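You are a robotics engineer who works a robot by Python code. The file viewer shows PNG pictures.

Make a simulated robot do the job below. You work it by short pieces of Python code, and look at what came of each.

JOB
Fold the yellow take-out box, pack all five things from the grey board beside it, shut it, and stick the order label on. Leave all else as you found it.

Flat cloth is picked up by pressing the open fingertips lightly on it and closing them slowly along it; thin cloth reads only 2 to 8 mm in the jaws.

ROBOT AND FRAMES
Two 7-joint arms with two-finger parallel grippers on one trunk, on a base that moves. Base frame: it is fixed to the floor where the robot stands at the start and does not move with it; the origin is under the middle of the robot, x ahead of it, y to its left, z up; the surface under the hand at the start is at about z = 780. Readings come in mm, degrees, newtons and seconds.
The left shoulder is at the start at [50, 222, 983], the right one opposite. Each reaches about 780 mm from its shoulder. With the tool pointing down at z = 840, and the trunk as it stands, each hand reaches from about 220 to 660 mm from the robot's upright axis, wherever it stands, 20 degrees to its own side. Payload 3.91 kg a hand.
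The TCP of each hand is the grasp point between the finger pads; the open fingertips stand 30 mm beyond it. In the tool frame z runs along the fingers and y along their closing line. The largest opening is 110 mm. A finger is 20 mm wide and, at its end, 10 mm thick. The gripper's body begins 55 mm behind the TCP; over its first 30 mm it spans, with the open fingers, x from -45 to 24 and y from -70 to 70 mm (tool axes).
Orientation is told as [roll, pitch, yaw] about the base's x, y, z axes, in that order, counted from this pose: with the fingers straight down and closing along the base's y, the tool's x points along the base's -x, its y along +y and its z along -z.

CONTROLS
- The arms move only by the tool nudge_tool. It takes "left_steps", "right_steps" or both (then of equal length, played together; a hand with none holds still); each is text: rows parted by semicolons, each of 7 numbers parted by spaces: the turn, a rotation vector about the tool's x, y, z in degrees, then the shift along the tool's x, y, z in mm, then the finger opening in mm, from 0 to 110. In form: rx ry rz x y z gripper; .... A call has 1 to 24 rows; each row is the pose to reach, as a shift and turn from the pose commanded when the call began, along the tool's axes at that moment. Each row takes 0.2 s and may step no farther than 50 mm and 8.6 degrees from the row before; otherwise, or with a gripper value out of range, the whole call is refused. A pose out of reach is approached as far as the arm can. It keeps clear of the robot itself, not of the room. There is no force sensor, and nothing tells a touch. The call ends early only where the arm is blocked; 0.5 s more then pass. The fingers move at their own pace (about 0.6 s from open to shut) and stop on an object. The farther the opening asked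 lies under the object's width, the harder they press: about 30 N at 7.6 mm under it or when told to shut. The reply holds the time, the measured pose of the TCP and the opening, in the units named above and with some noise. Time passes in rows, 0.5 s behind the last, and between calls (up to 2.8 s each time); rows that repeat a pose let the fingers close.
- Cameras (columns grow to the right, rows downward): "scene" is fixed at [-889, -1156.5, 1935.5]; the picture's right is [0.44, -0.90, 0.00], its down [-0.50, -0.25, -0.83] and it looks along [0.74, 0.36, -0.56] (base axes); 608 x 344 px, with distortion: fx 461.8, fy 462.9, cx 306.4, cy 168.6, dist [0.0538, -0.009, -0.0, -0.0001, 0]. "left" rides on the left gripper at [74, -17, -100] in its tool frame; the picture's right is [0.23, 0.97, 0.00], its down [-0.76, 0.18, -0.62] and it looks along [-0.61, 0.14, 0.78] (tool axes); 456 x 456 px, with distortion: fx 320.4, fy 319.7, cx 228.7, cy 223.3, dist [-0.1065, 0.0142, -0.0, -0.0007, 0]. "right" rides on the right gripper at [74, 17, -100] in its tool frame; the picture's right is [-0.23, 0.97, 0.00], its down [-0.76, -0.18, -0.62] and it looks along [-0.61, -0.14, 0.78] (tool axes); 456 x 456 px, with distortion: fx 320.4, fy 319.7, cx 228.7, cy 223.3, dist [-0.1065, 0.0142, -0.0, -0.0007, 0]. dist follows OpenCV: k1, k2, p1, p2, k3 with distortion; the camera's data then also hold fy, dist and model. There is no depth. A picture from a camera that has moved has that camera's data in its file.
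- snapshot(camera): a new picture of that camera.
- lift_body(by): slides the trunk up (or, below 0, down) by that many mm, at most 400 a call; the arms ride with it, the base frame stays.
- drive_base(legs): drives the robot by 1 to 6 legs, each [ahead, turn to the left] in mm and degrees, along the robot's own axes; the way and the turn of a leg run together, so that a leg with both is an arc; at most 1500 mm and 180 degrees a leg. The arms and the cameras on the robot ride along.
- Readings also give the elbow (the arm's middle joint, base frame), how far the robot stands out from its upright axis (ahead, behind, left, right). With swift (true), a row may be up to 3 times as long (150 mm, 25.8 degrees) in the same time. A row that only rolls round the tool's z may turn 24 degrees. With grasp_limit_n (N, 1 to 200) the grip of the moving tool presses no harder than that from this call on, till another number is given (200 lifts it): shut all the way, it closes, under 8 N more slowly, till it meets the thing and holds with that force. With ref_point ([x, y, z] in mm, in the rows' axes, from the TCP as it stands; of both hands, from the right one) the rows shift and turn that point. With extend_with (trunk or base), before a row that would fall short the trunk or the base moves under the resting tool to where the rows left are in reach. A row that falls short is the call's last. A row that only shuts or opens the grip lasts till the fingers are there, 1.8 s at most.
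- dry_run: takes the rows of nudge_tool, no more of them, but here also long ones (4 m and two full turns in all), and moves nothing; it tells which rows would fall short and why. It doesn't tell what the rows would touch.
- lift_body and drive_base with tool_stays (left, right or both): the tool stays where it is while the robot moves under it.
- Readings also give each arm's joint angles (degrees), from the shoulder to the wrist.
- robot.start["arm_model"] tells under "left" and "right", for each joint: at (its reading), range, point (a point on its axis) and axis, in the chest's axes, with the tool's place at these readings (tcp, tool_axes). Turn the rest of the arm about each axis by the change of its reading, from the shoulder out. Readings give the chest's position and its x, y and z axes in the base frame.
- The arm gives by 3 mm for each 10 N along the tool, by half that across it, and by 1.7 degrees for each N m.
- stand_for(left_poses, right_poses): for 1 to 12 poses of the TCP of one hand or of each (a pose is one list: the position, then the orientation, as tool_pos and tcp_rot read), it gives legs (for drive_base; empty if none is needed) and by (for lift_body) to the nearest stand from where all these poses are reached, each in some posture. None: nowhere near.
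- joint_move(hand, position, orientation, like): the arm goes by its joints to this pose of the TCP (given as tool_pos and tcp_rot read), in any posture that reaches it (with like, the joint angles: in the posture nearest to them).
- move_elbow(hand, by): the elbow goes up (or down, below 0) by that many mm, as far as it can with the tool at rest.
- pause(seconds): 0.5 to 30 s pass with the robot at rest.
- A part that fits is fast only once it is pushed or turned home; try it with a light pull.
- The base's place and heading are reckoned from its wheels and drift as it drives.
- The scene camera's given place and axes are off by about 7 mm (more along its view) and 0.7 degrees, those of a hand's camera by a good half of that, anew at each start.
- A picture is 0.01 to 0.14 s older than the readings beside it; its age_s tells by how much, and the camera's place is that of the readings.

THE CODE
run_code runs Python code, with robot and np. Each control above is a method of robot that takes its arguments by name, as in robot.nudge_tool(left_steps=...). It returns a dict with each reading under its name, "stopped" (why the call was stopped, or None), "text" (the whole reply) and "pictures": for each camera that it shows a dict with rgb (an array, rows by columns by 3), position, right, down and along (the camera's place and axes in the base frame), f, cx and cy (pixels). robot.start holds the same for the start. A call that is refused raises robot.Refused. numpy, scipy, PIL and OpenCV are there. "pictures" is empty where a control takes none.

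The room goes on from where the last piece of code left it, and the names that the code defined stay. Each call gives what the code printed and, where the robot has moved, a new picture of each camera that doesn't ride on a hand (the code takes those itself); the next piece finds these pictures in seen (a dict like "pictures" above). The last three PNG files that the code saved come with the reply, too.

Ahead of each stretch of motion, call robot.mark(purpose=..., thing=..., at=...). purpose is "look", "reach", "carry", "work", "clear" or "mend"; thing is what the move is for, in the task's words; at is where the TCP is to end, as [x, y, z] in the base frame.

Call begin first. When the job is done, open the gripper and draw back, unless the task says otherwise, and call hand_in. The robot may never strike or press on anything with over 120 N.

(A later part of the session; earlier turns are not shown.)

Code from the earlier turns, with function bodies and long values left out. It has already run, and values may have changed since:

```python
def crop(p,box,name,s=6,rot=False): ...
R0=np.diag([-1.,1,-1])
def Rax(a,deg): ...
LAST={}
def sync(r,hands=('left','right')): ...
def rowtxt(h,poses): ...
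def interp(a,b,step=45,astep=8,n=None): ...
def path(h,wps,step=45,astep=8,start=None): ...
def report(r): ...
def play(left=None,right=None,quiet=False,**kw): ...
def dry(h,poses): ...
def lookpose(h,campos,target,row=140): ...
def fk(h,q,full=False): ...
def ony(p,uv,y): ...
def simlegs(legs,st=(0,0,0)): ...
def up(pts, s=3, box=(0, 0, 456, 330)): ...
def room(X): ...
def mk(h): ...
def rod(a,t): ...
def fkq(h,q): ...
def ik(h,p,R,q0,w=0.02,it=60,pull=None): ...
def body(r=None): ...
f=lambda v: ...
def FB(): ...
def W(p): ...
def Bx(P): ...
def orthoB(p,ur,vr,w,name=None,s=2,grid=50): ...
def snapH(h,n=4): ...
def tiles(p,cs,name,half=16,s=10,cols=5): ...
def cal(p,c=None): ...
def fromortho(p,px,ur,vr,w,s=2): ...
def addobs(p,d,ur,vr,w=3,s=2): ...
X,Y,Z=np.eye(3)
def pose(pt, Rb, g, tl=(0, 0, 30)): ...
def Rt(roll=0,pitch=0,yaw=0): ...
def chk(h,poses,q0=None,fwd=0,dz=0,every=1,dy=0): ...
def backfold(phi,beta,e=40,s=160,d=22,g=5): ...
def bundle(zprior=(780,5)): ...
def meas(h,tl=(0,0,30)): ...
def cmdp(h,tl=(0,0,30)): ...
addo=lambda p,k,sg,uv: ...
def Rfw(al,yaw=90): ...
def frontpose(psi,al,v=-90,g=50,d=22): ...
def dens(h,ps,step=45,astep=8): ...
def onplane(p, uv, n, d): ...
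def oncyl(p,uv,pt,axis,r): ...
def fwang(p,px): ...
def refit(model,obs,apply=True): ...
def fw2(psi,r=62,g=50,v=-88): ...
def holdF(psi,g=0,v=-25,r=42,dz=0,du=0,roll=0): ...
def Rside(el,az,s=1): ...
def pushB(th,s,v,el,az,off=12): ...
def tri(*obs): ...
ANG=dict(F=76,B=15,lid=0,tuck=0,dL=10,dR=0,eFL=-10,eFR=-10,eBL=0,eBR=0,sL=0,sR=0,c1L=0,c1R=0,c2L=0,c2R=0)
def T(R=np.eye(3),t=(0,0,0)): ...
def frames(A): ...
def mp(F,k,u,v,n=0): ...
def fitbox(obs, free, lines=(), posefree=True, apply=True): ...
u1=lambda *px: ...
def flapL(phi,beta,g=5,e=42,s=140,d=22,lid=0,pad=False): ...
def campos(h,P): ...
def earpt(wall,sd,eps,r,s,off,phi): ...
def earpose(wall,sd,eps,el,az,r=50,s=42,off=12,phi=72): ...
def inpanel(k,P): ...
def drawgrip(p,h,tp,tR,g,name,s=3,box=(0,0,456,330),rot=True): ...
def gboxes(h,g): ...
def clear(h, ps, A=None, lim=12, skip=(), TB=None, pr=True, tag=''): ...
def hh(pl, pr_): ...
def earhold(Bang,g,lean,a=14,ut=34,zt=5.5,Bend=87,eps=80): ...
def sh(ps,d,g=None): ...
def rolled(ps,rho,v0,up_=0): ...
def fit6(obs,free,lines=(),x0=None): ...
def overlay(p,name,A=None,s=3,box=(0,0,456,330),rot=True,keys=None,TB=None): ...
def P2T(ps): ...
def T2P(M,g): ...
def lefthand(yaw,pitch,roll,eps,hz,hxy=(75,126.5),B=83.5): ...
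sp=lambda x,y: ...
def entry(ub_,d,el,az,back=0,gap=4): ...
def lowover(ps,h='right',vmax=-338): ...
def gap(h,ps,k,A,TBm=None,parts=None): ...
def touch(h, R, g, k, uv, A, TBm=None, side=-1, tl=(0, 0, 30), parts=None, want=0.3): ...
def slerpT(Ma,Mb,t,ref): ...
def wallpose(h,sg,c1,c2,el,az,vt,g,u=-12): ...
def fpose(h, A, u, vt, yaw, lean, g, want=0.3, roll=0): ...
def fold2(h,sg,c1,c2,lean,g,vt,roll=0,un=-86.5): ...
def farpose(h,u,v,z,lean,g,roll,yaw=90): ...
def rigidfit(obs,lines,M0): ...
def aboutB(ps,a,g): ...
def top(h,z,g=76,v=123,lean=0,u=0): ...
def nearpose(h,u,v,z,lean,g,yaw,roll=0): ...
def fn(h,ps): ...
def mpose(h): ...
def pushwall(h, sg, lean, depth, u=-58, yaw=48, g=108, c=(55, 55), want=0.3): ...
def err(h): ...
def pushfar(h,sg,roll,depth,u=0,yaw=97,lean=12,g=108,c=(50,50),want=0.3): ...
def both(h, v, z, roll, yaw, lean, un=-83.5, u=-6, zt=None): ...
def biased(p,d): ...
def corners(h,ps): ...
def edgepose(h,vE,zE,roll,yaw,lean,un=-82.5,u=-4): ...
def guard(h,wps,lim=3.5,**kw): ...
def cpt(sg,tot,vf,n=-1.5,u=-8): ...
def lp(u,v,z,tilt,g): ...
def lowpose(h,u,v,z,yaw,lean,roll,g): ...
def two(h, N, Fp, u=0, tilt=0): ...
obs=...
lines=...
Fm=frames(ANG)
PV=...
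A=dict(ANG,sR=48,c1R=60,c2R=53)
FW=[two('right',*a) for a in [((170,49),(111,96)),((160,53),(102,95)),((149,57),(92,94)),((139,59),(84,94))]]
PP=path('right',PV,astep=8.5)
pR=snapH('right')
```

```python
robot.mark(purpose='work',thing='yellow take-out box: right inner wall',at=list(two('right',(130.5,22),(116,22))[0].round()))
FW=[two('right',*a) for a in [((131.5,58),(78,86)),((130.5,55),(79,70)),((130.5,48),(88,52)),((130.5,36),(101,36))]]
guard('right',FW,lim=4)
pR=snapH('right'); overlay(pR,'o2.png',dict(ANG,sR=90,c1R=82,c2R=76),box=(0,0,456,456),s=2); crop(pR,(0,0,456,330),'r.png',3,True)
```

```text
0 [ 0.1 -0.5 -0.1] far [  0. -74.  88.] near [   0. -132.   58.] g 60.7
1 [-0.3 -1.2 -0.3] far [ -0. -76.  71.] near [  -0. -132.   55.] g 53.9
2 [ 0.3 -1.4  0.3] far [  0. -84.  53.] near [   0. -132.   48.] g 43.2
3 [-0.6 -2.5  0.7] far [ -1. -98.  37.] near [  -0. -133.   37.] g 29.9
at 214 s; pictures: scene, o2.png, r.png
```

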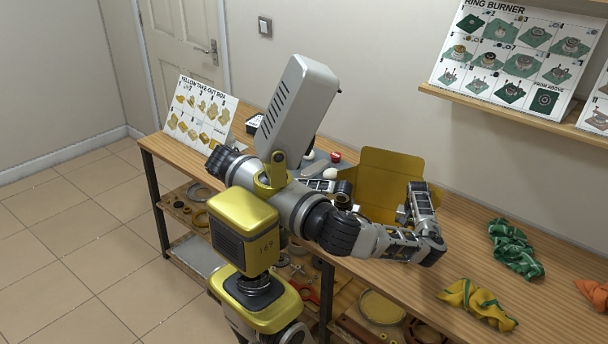

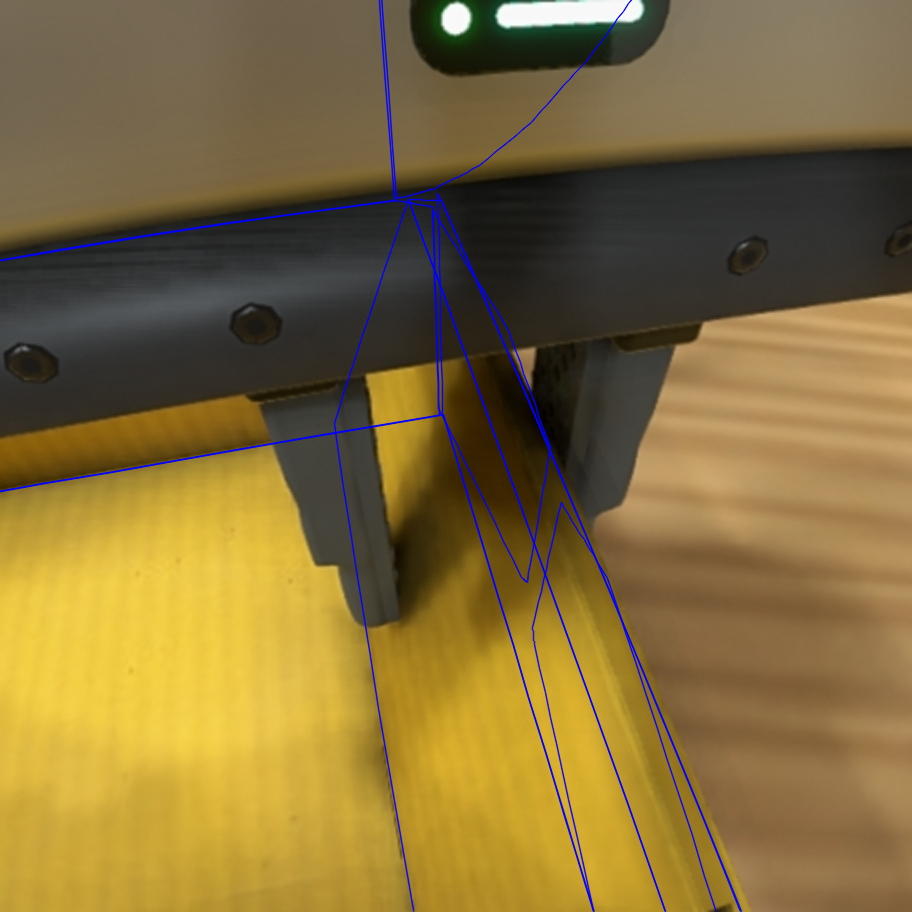

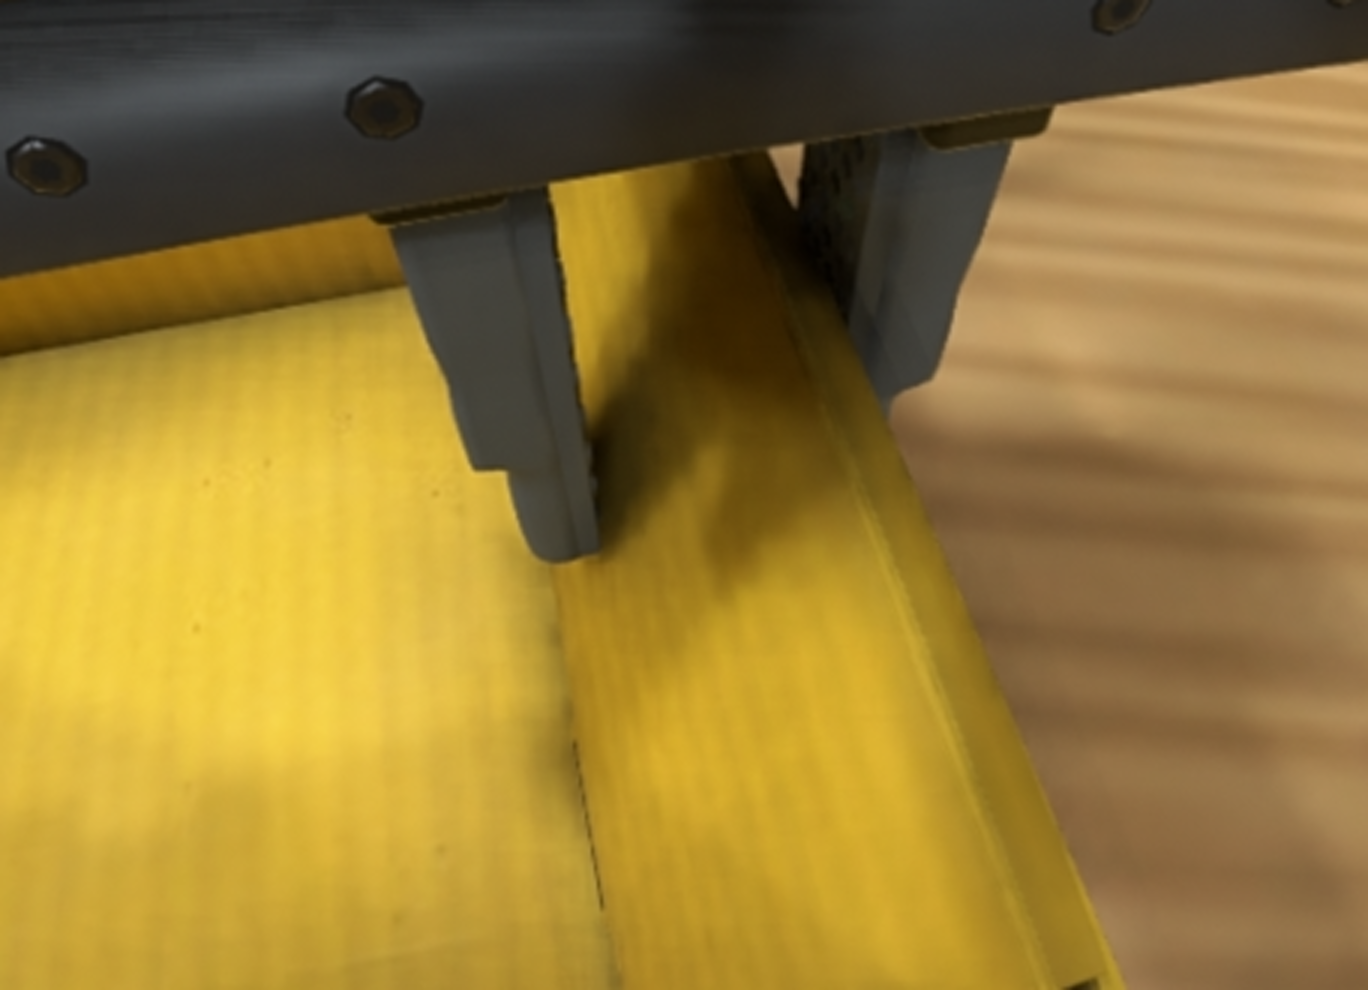

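```python
def seat(h,u,v,z,tilt,lean,g):
    # inner pad's tip at (u,|v|,z)
    s=1 if h=='left' else -1
    return pose((u,s*v,z),Rax(X,-s*lean)@Rax(Y,-tilt)@R0,g,tl=(0,-s*g/2,30))
SW=[seat('right',7,113,28,8,-1,19),seat('right',14,120,22,16,-3,13.5),seat('right',16,123.5,19,18,-3,10)]
A=dict(ANG,sR=90,c1R=85,c2R=96,eBR=90,eFR=90)
for w in SW: clear('right',w,A,lim=8,tag=fn('right',w))
dry('right',path('right',SW))
guard('right',SW,lim=4)
pR=snapH('right'); overlay(pR,'o2.png',A,box=(0,0,456,456),s=2); crop(pR,(0,0,456,330),'r.png',3,True)
```

```text
far [   7. -108.   28.] near [   7. -132.   28.] eBR:tip-+4,fin-+3 eFR:tip-+4,fin-+3 sR:tip-+2,fin-+2 c1R:fin++6,fin-+2 c2R:tip++6,fin++6
far [  14. -115.   22.] near [  14. -133.   23.] eBR:tip++5,fin++6,tip-+4,fin-+3 eFR:tip++8,fin++7,tip-+6,fin-+3 sR:tip++7,fin++8,tip-+3,fin-+1,blk-+1 c1R:fin++1,blk++1,fin-+1,blk-+1 c2R:tip+-1,fin++0,blk++1
far [  16. -119.   19.] near [  16. -133.   20.] eBR:tip++1,fin++3,tip-+4,fin-+3 eFR:tip++6,fin++3,blk++8,tip-+7,fin-+3,blk-+7 sR:tip++3,fin++4,blk++6,tip-+3,fin-+1,blk-+1,body+7 c1R:fin+-2,blk+-2,fin-+1,blk-+1,body+6 c2R:tip+-4,fin+-3,blk+-2,body+6
every row is in reach
0 [-0.5  0.3 -0.2] far [   6. -107.   28.] near [   6. -131.   28.] g 19.0
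1 [-1.1 -1.2 -0.2] far [  13. -116.   22.] near [  13. -135.   23.] g 14.1
2 [-1.1  0.4  2.6] far [  15. -117.   22.] near [  15. -132.   22.] g 9.9
at 217 s; pictures: scene, o2.png, r.png
```

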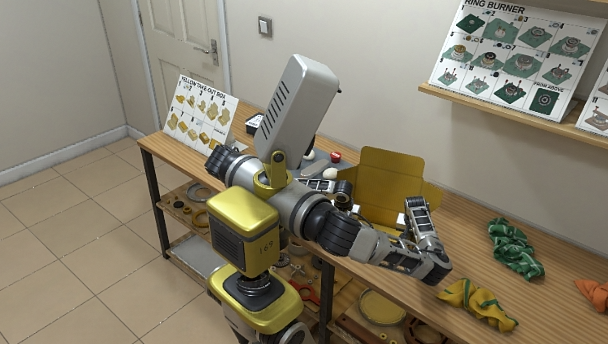

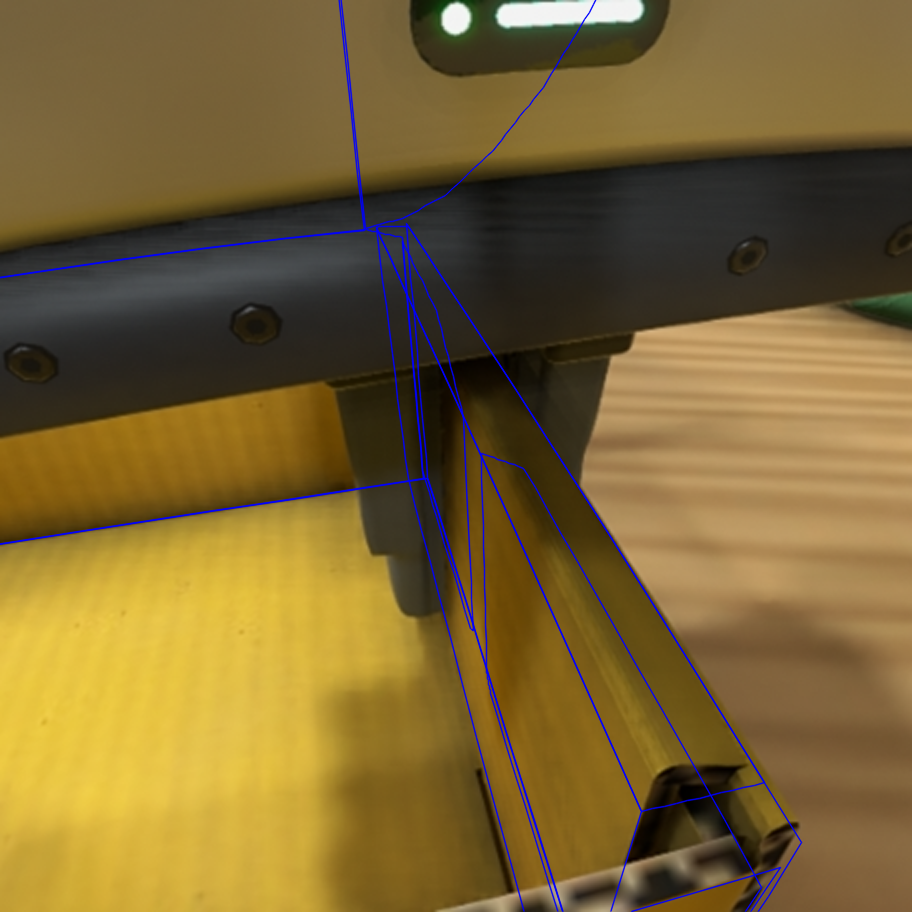

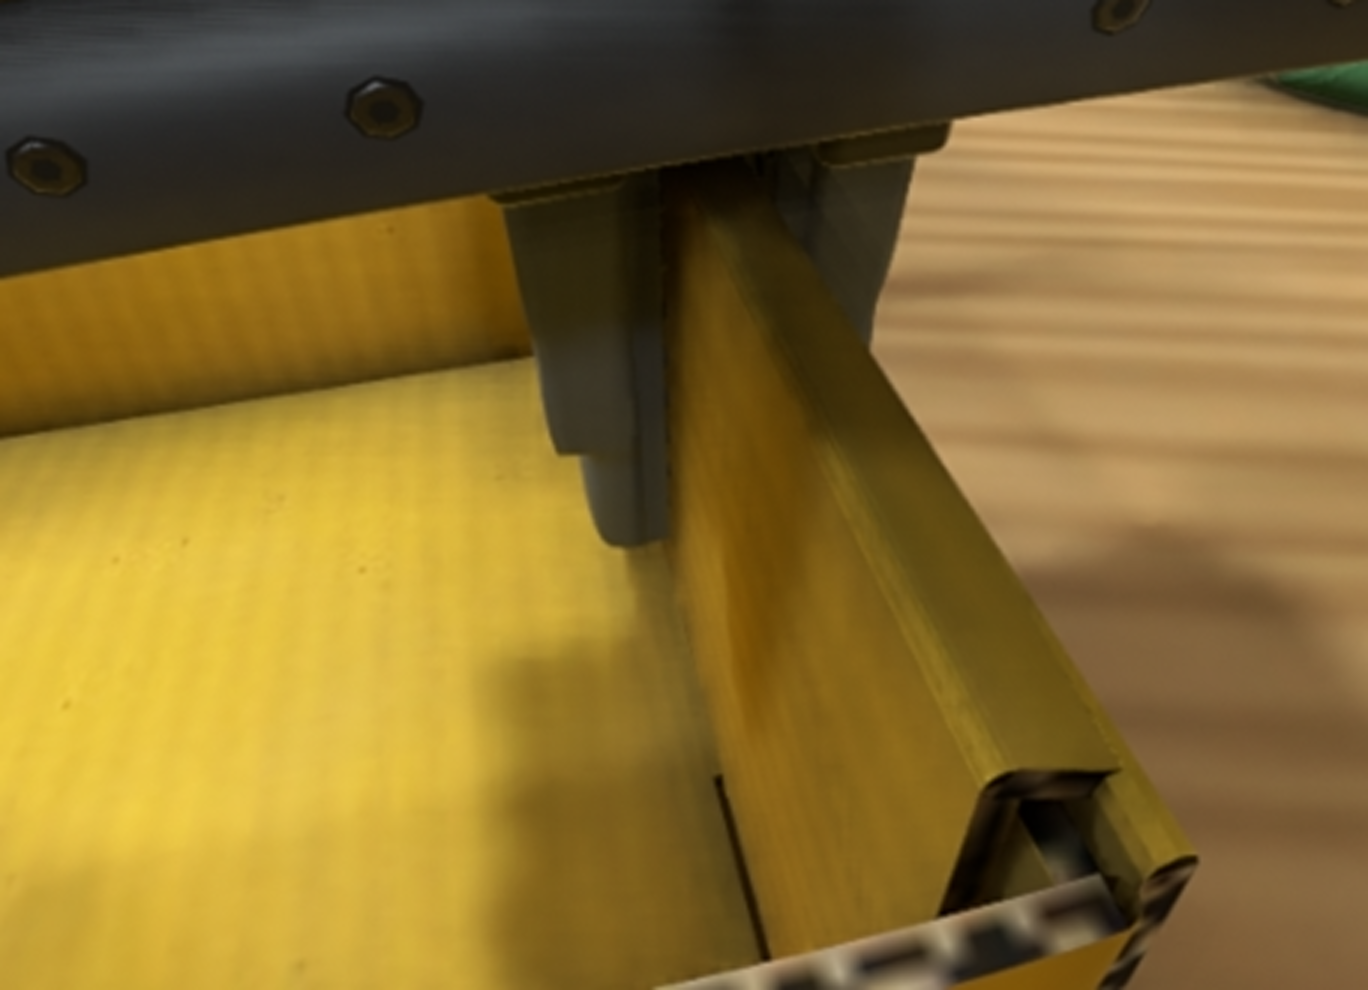

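```python
p0=pR
for z in (13,8):
    r=play(right=[seat('right',16,123.5,z,18,-3,10)],quiet=True); print(z,err('right').round(1),fn('right',mpose('right')),LAST['right_opening'],err('left').round(1))
print(r['text'])
pR=snapH('right'); overlay(pR,'o2.png',A,box=(0,0,456,456),s=2); crop(pR,(0,0,456,330),'r.png',3,True)
```

```text
13 [-0.4 -1.1  3.8] far [  16. -118.   17.] near [  16. -135.   17.] 11.6 [ 0.1 -0.9  8.2]
8 [-0.6 -0.2  6.2] far [  16. -118.   14.] near [  16. -134.   15.] 11.6 [ 0.1 -0.8  8.2]
time_s: 218.5
left_tool_pos: [365.1, -722.4, 816.4]
left_tcp_rot: [-0.2, -16.8, 3.9]
left_opening: 2.5
left_joint angles: [41.7, 15.2, -64.9, 93.1, 27.2, -96.2, 82.3]
left_elbow: [251.7, -446.3, 970.3]
right_tool_pos: [385.4, -969.5, 823.0]
right_tcp_rot: [-2.5, -18.4, 4.9]
right_opening: 11.6
right_joint angles: [51.8, 34.9, -66.5, 83.4, 50.4, -70.0, 23.6]
right_elbow: [60.2, -1078.1, 1032.8]
right joints allow a turn about the tool's z of: [210.0, -210.0]
trunk travel left (down, up): [-424.0, 59.0]
robot x, y, heading: [-73.3, -638.1, -17.1]
stands out: [560.0, 293.0, 349.0, 450.0]
chest position: [-74.5, -641.4, 1183.7]
chest axes: [[0.9565, -0.2918, 0.0021], [0.2918, 0.9565, -0.0002], [-0.0019, 0.0008, 1.0]]
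at 218 s; pictures: scene, o2.png, r.png
```

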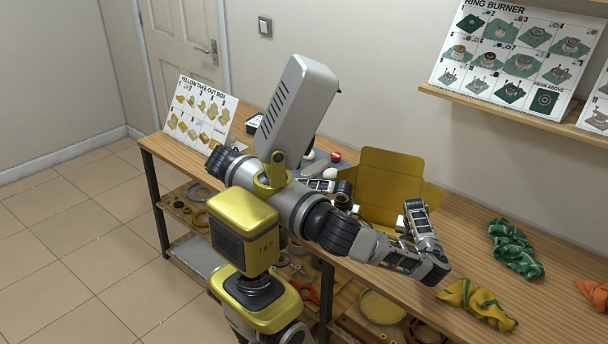

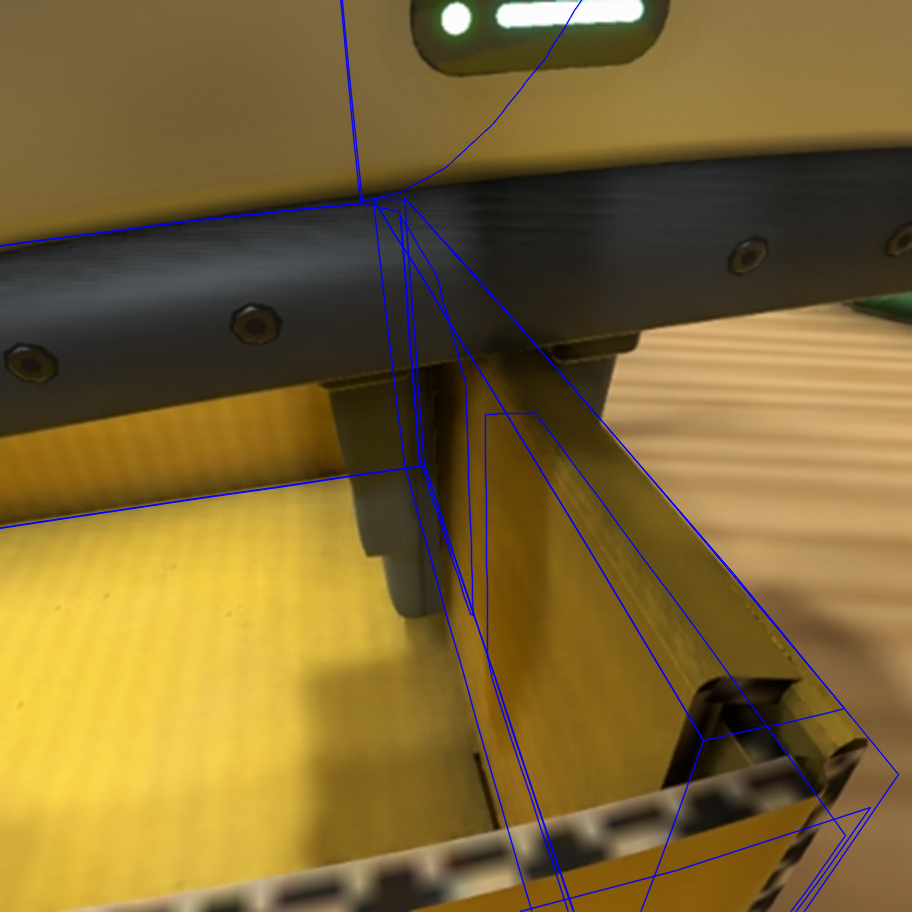

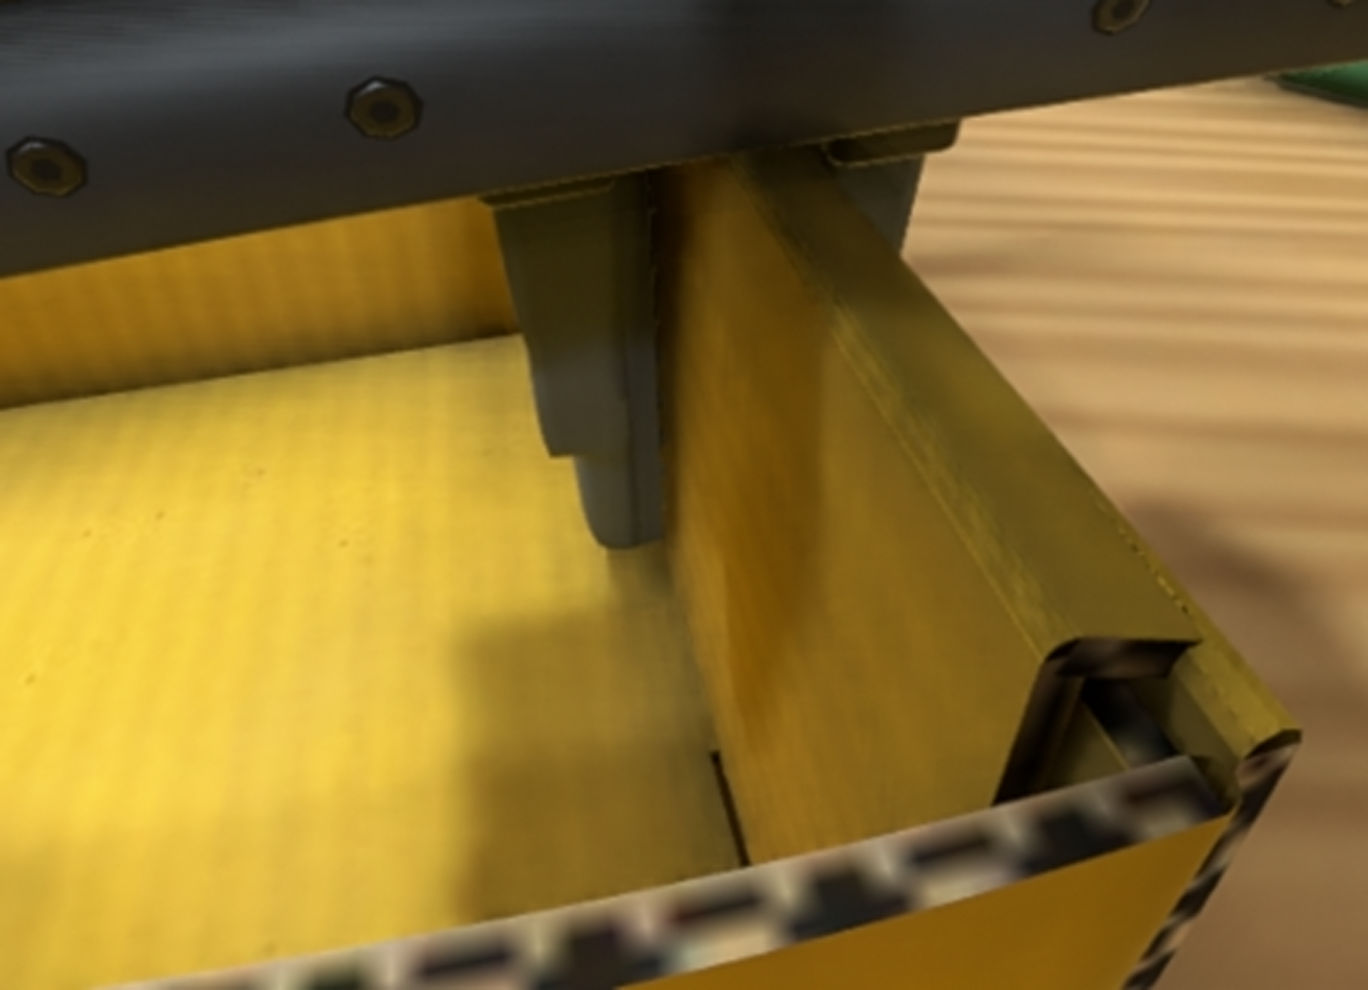

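```python
p1=pR
for z in (3,-2):
    r=play(right=[seat('right',16,123.5,z,18,-3,10)],quiet=True); e=err('right'); print(z,e.round(1),fn('right',mpose('right')),LAST['right_opening'],err('left').round(1))
    pR=snapH('right'); crop(pR,(0,0,456,330),f'r{z}.png',3,True)
    if e[2]>13: break
```

```text
3 [-0.4  0.4 10.4] far [  16. -117.   13.] near [  16. -134.   14.] 11.9 [ 0.1 -0.7  8.2]
-2 [ 0.2 -0.6 13.2] far [  16. -118.   11.] near [  16. -135.   12.] 11.9 [-1.   0.   9.4]
at 220 s; pictures: scene, r3.png, r-2.png
```

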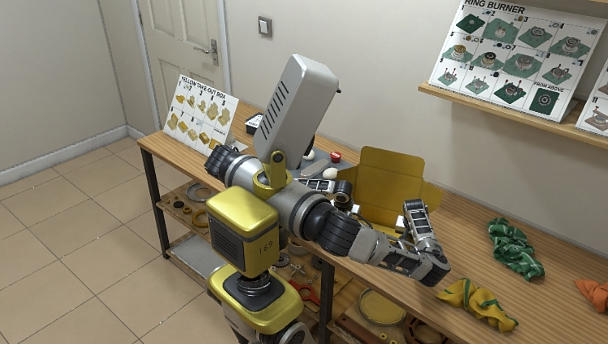

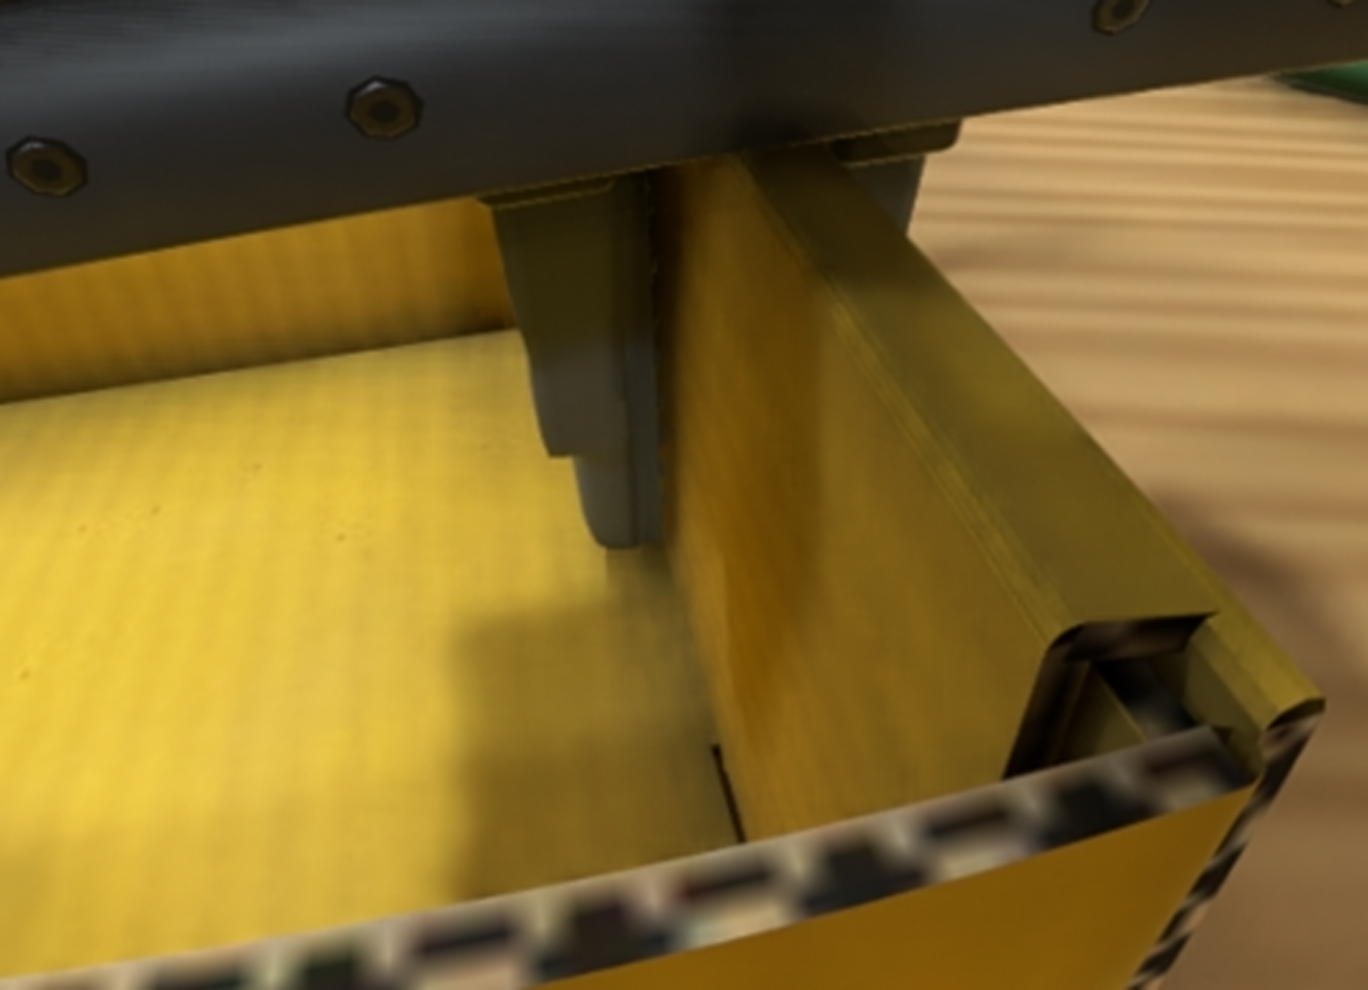

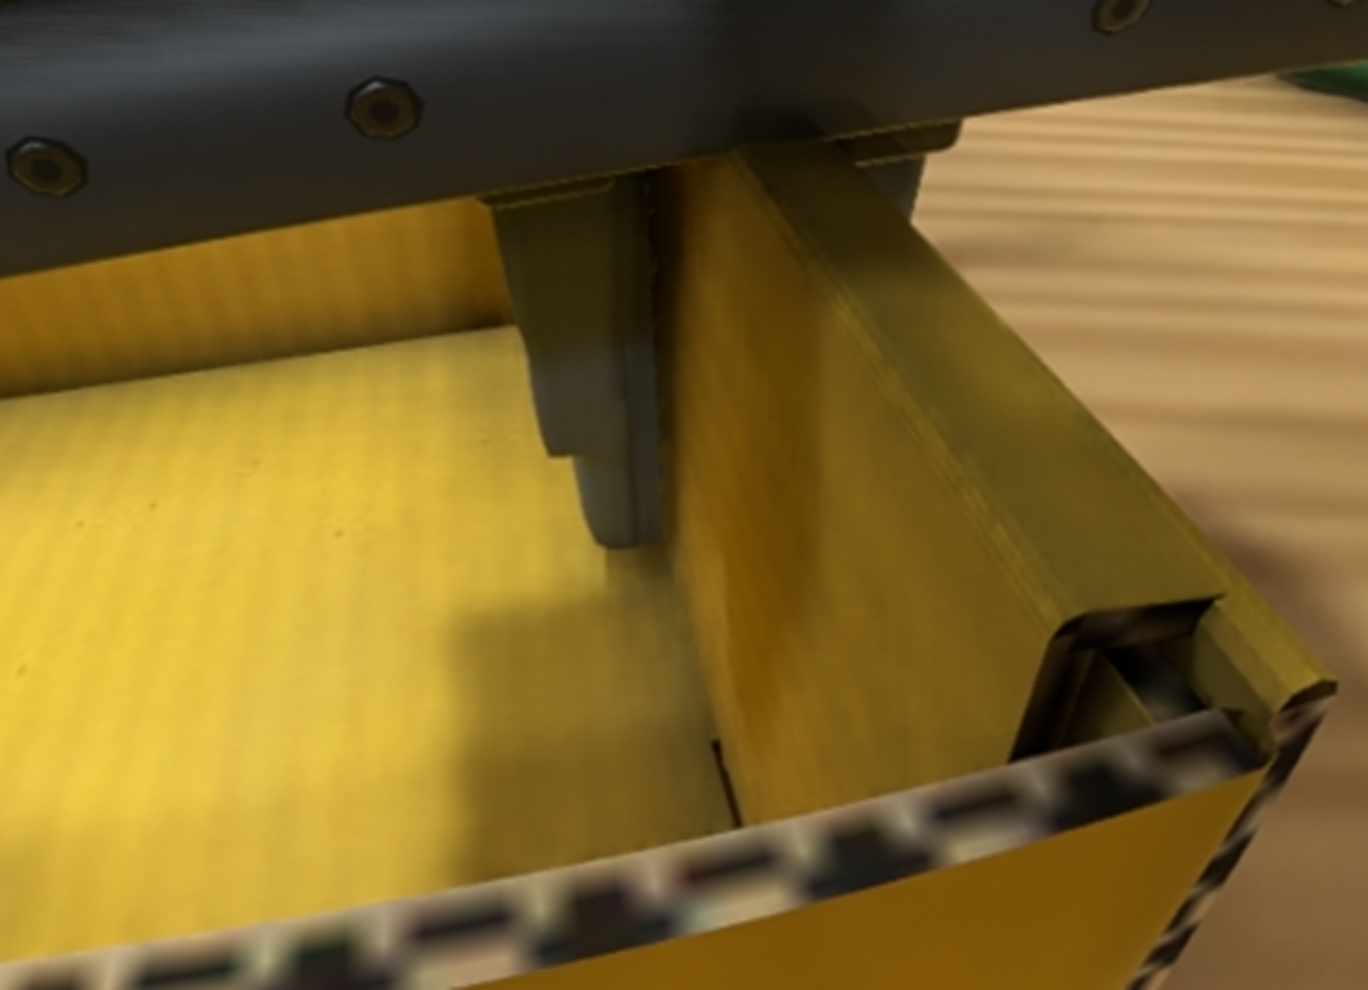

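```python
r=play(right=[seat('right',16,124,-6,18,-3,10)],quiet=True); e=err('right'); print(e.round(1),fn('right',mpose('right')),LAST['right_opening'],err('left').round(1))
pR=snapH('right'); crop(pR,(0,0,456,330),'r1.png',3,True)
r=play(right=[seat('right',16,123.5,8,18,-3,10),seat('right',16,117,20,18,-2,22)],quiet=True); e=err('right'); print(e.round(1),fn('right',mpose('right')),LAST['right_opening'],err('left').round(1))
pR=snapH('right'); crop(pR,(0,0,456,330),'r2.png',3,True)
```

```text
[-0.   0.2 16.2] far [  16. -118.   10.] near [  16. -134.   11.] 11.6 [-1.   0.2  9.4]
[-0.2  0.3 -1.1] far [  16. -112.   19.] near [  16. -139.   20.] 21.8 [-1.  -0.5  9.4]
at 221 s; pictures: scene, r1.png, r2.png
```

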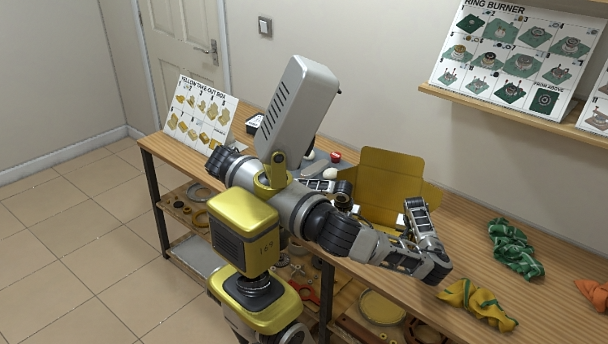

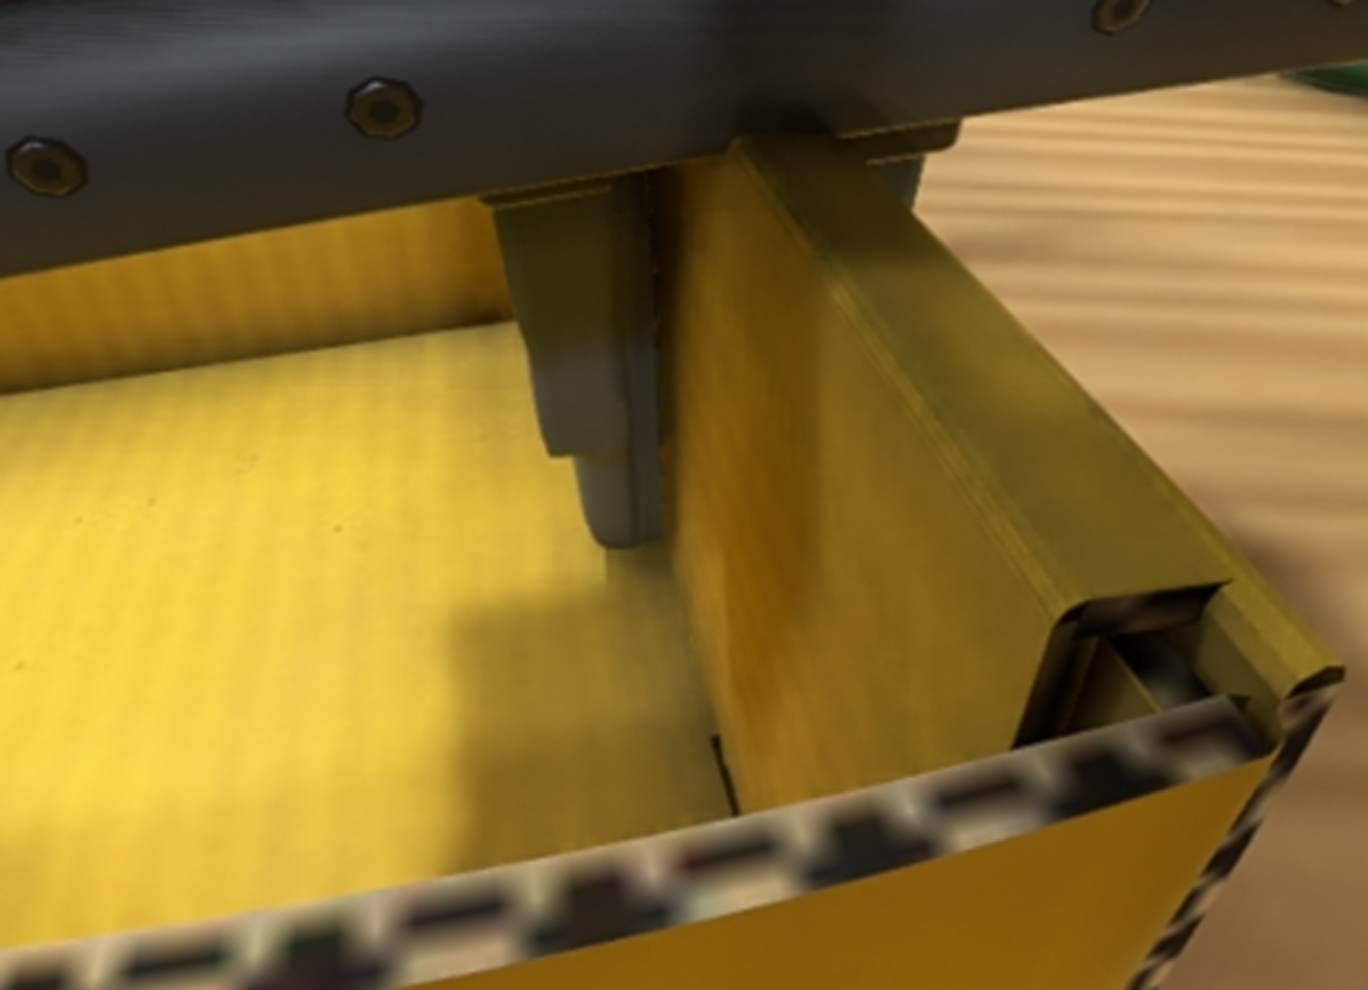

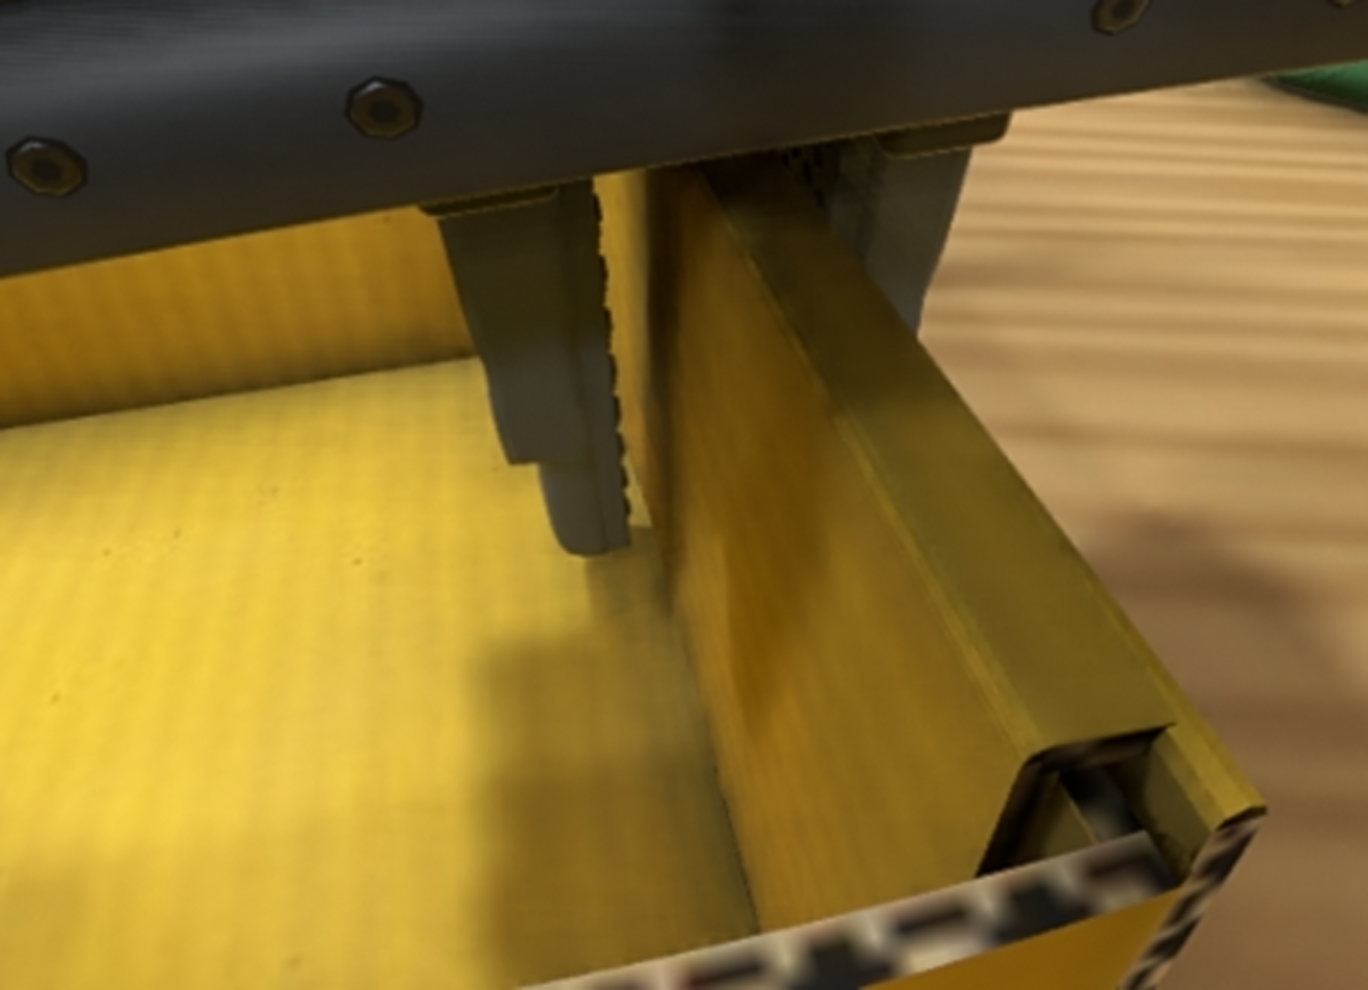

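```python
ANG.update(sR=90,c1R=90,c2R=92,eBR=90,eFR=90,F=88,B=88)
def hold(h,u,z,g,vc=127,tilt=18,lean=-1.5):
    s=1 if h=='left' else -1
    return pose((u,s*vc,z),Rax(X,-s*lean)@Rax(Y,-tilt)@R0,g)
def lq(u,v,z,tilt,lean,g): return pose((u,v,z),Rax(X,-lean)@Rax(Y,-tilt)@R0,g)
A=dict(ANG,F=86,B=86,eFL=75,eBL=72)
Lw=[lq(9,127,11,17,0,34),lq(0,130,45,17,0,40),lq(-4,135,92,22,4,40),lq(20,155,125,36,15,10),lq(45,166,132,42,20,0)]
for w in Lw: clear('left',w,A,lim=12,tag=fn('left',w))
Lp=path('left',Lw); dry('left',Lp+path('left',[lq(118,162,124,42,20,0)],start=Lw[-1]))
robot.mark(purpose='reach',thing='yellow take-out box: right double wall',at=list(hold('right',16,12,5)[0].round()))
r=play(right=[hold('right',16,14,12),hold('right',16,12,5),hold('right',16,4,5)],quiet=True); print(err('right').round(1),LAST['right_opening'])
robot.mark(purpose='reach',thing='yellow take-out box: left lid flap',at=list(Lw[-1][0].round()))
r=play(left=Lp,quiet=True); print(err('left').round(1),fn('left',mpose('left')),err('right').round(1))
pL=snapH('left'); overlay(pL,'o.png',A,box=(0,0,456,456),s=2); pR=snapH('right'); crop(pR,(0,0,456,330),'r2.png',3,True)
```

```text
far [  9. 105.  11.] near [  9. 144.  11.] base:tip-+6 eBL:tip+-6,fin+-2 eFL:tip++2,fin+-3,blk+-1,body+3 sL:tip++6 table:tip++8,tip-+8
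far [  0. 105.  45.] near [  0. 150.  45.] eBL:tip++2,fin++9 eFL:tip++3,fin++3
far [ -4. 110.  94.] near [ -4. 155.  91.] 
far [ 20. 145. 128.] near [ 20. 160. 124.] 
far [ 45. 161. 134.] near [ 45. 166. 132.] 
every row is in reach
[ 0.  -1.5 13. ] 9.5
[-0.1  1.   1.8] far [ 45. 162. 136.] near [ 45. 167. 134.] [ 0.1 -0.1 11.6]
at 225 s; pictures: scene, o.png, r2.png
```

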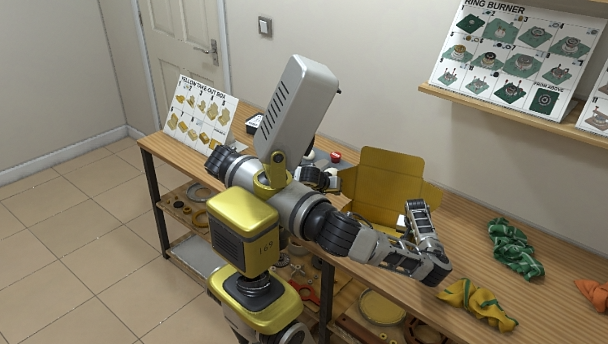

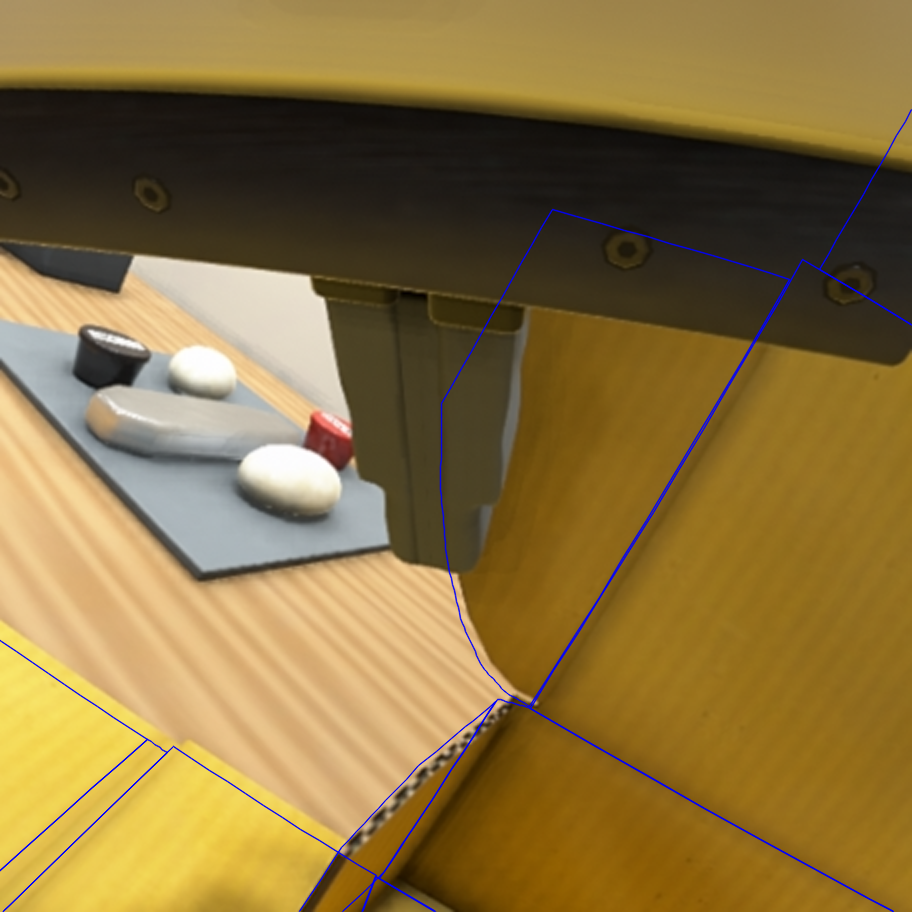

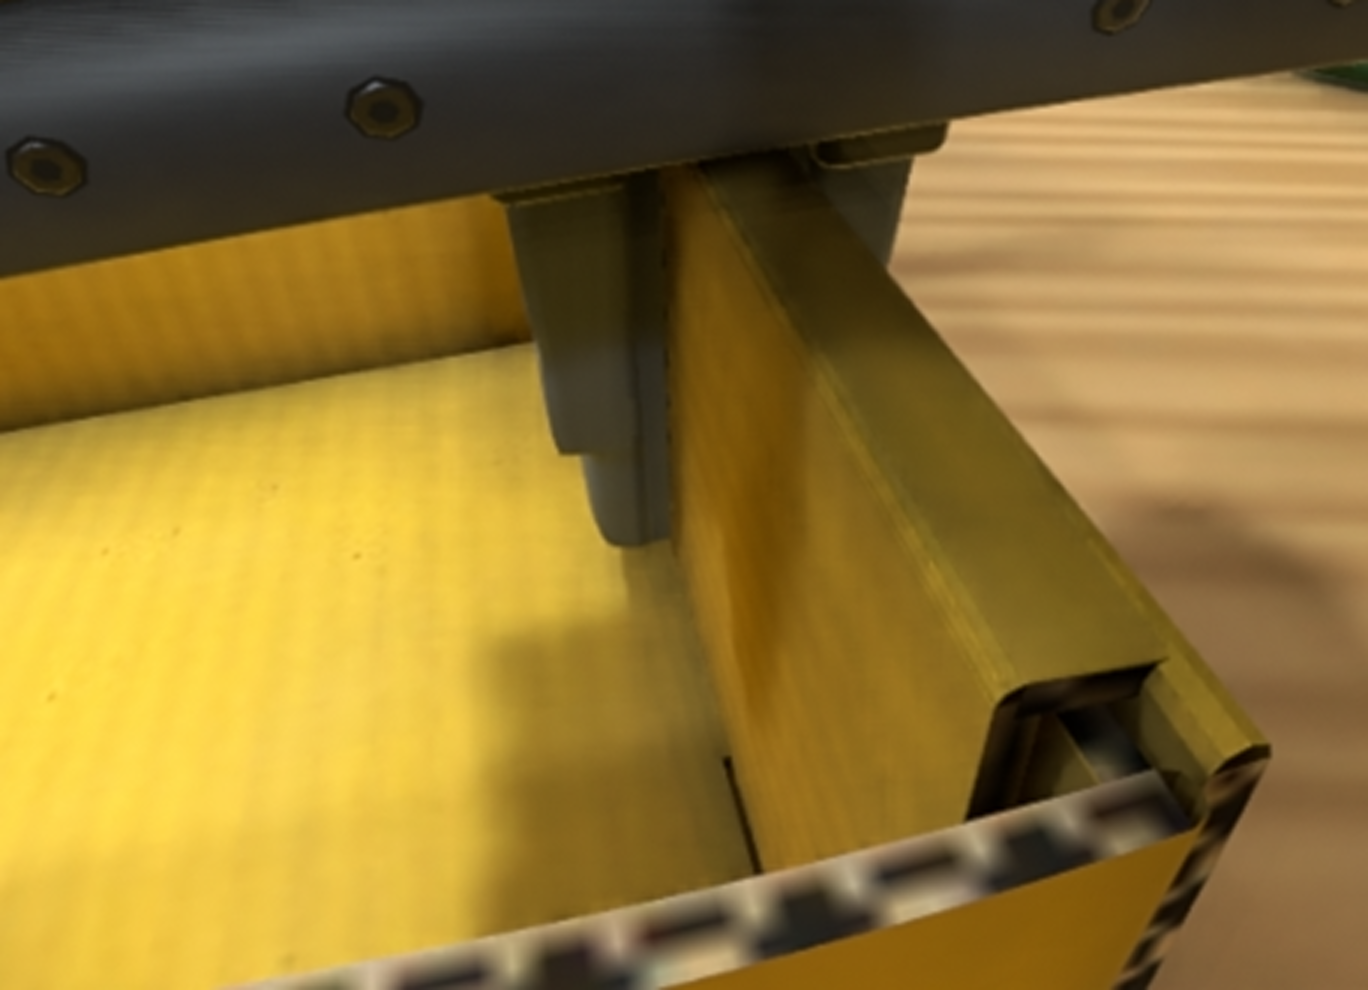

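```python
pI1=pL
robot.mark(purpose='work',thing='yellow take-out box: left lid flap',at=list(lq(118,158,128,42,20,0)[0].round()))
r=play(left=path('left',[lq(62,158,135,42,20,0),lq(118,157,128,42,20,0)],step=20),quiet=True); print(err('left').round(1),fn('left',mpose('left')),err('right').round(1))
pL=snapH('left'); overlay(pL,'o.png',dict(A,lid=-15,dL=-20),box=(0,0,456,456),s=2)
```

```text
[-0.8 -1.9 -0.3] far [117. 150. 129.] near [117. 155. 128.] [ 1.7 -0.6 10.6]
at 226 s; pictures: scene, o.png
```

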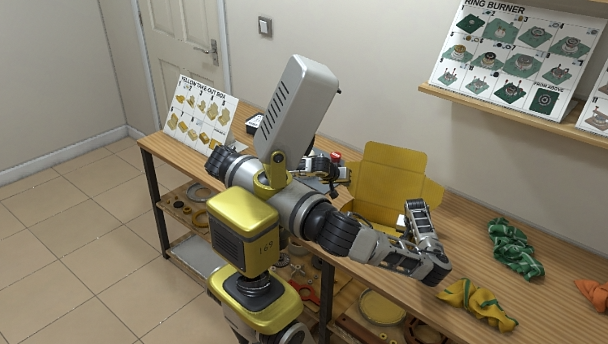

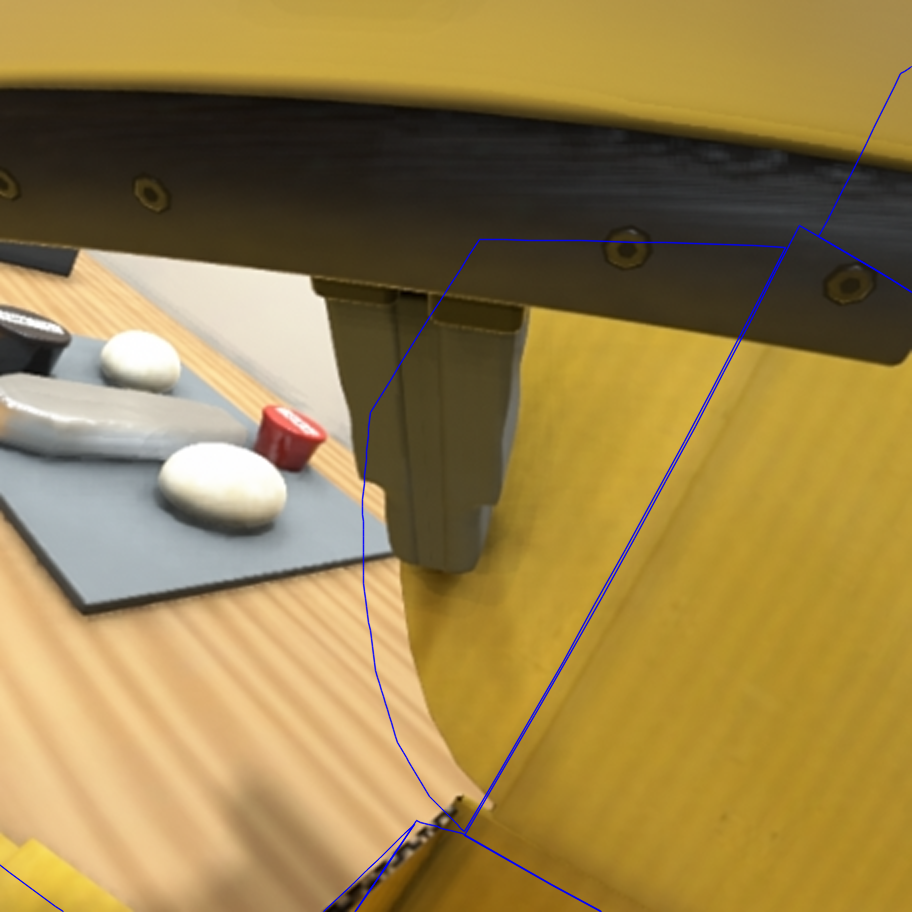

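```python
pI2=pL
Lw=[lq(60,175,130,38,24,0),lq(10,270,125,15,42,0)]
robot.mark(purpose='reach',thing='yellow take-out box: left side wall',at=list(Lw[-1][0].round()))
dry('left',path('left',Lw+[lq(-5,330,70,0,60,0),lq(-5,258,36,0,62,0)]))
r=play(left=path('left',Lw),quiet=True); print(err('left').round(1),fn('left',mpose('left')),err('right').round(1))
pL=snapH('left'); overlay(pL,'o.png',dict(A,lid=-8,dL=0),box=(0,0,456,456),s=2); crop(pL,(0,0,456,330),'l.png',3,True)
pR=snapH('right'); overlay(pR,'o2.png',A,box=(0,0,456,456),s=2)
```

```text
every row is in reach
[-2.4  1.1 -0.1] far [  8. 267. 128.] near [  8. 271. 125.] [ 1.8 -0.6 10.6]
at 228 s; pictures: scene, o.png, l.png, o2.png
```

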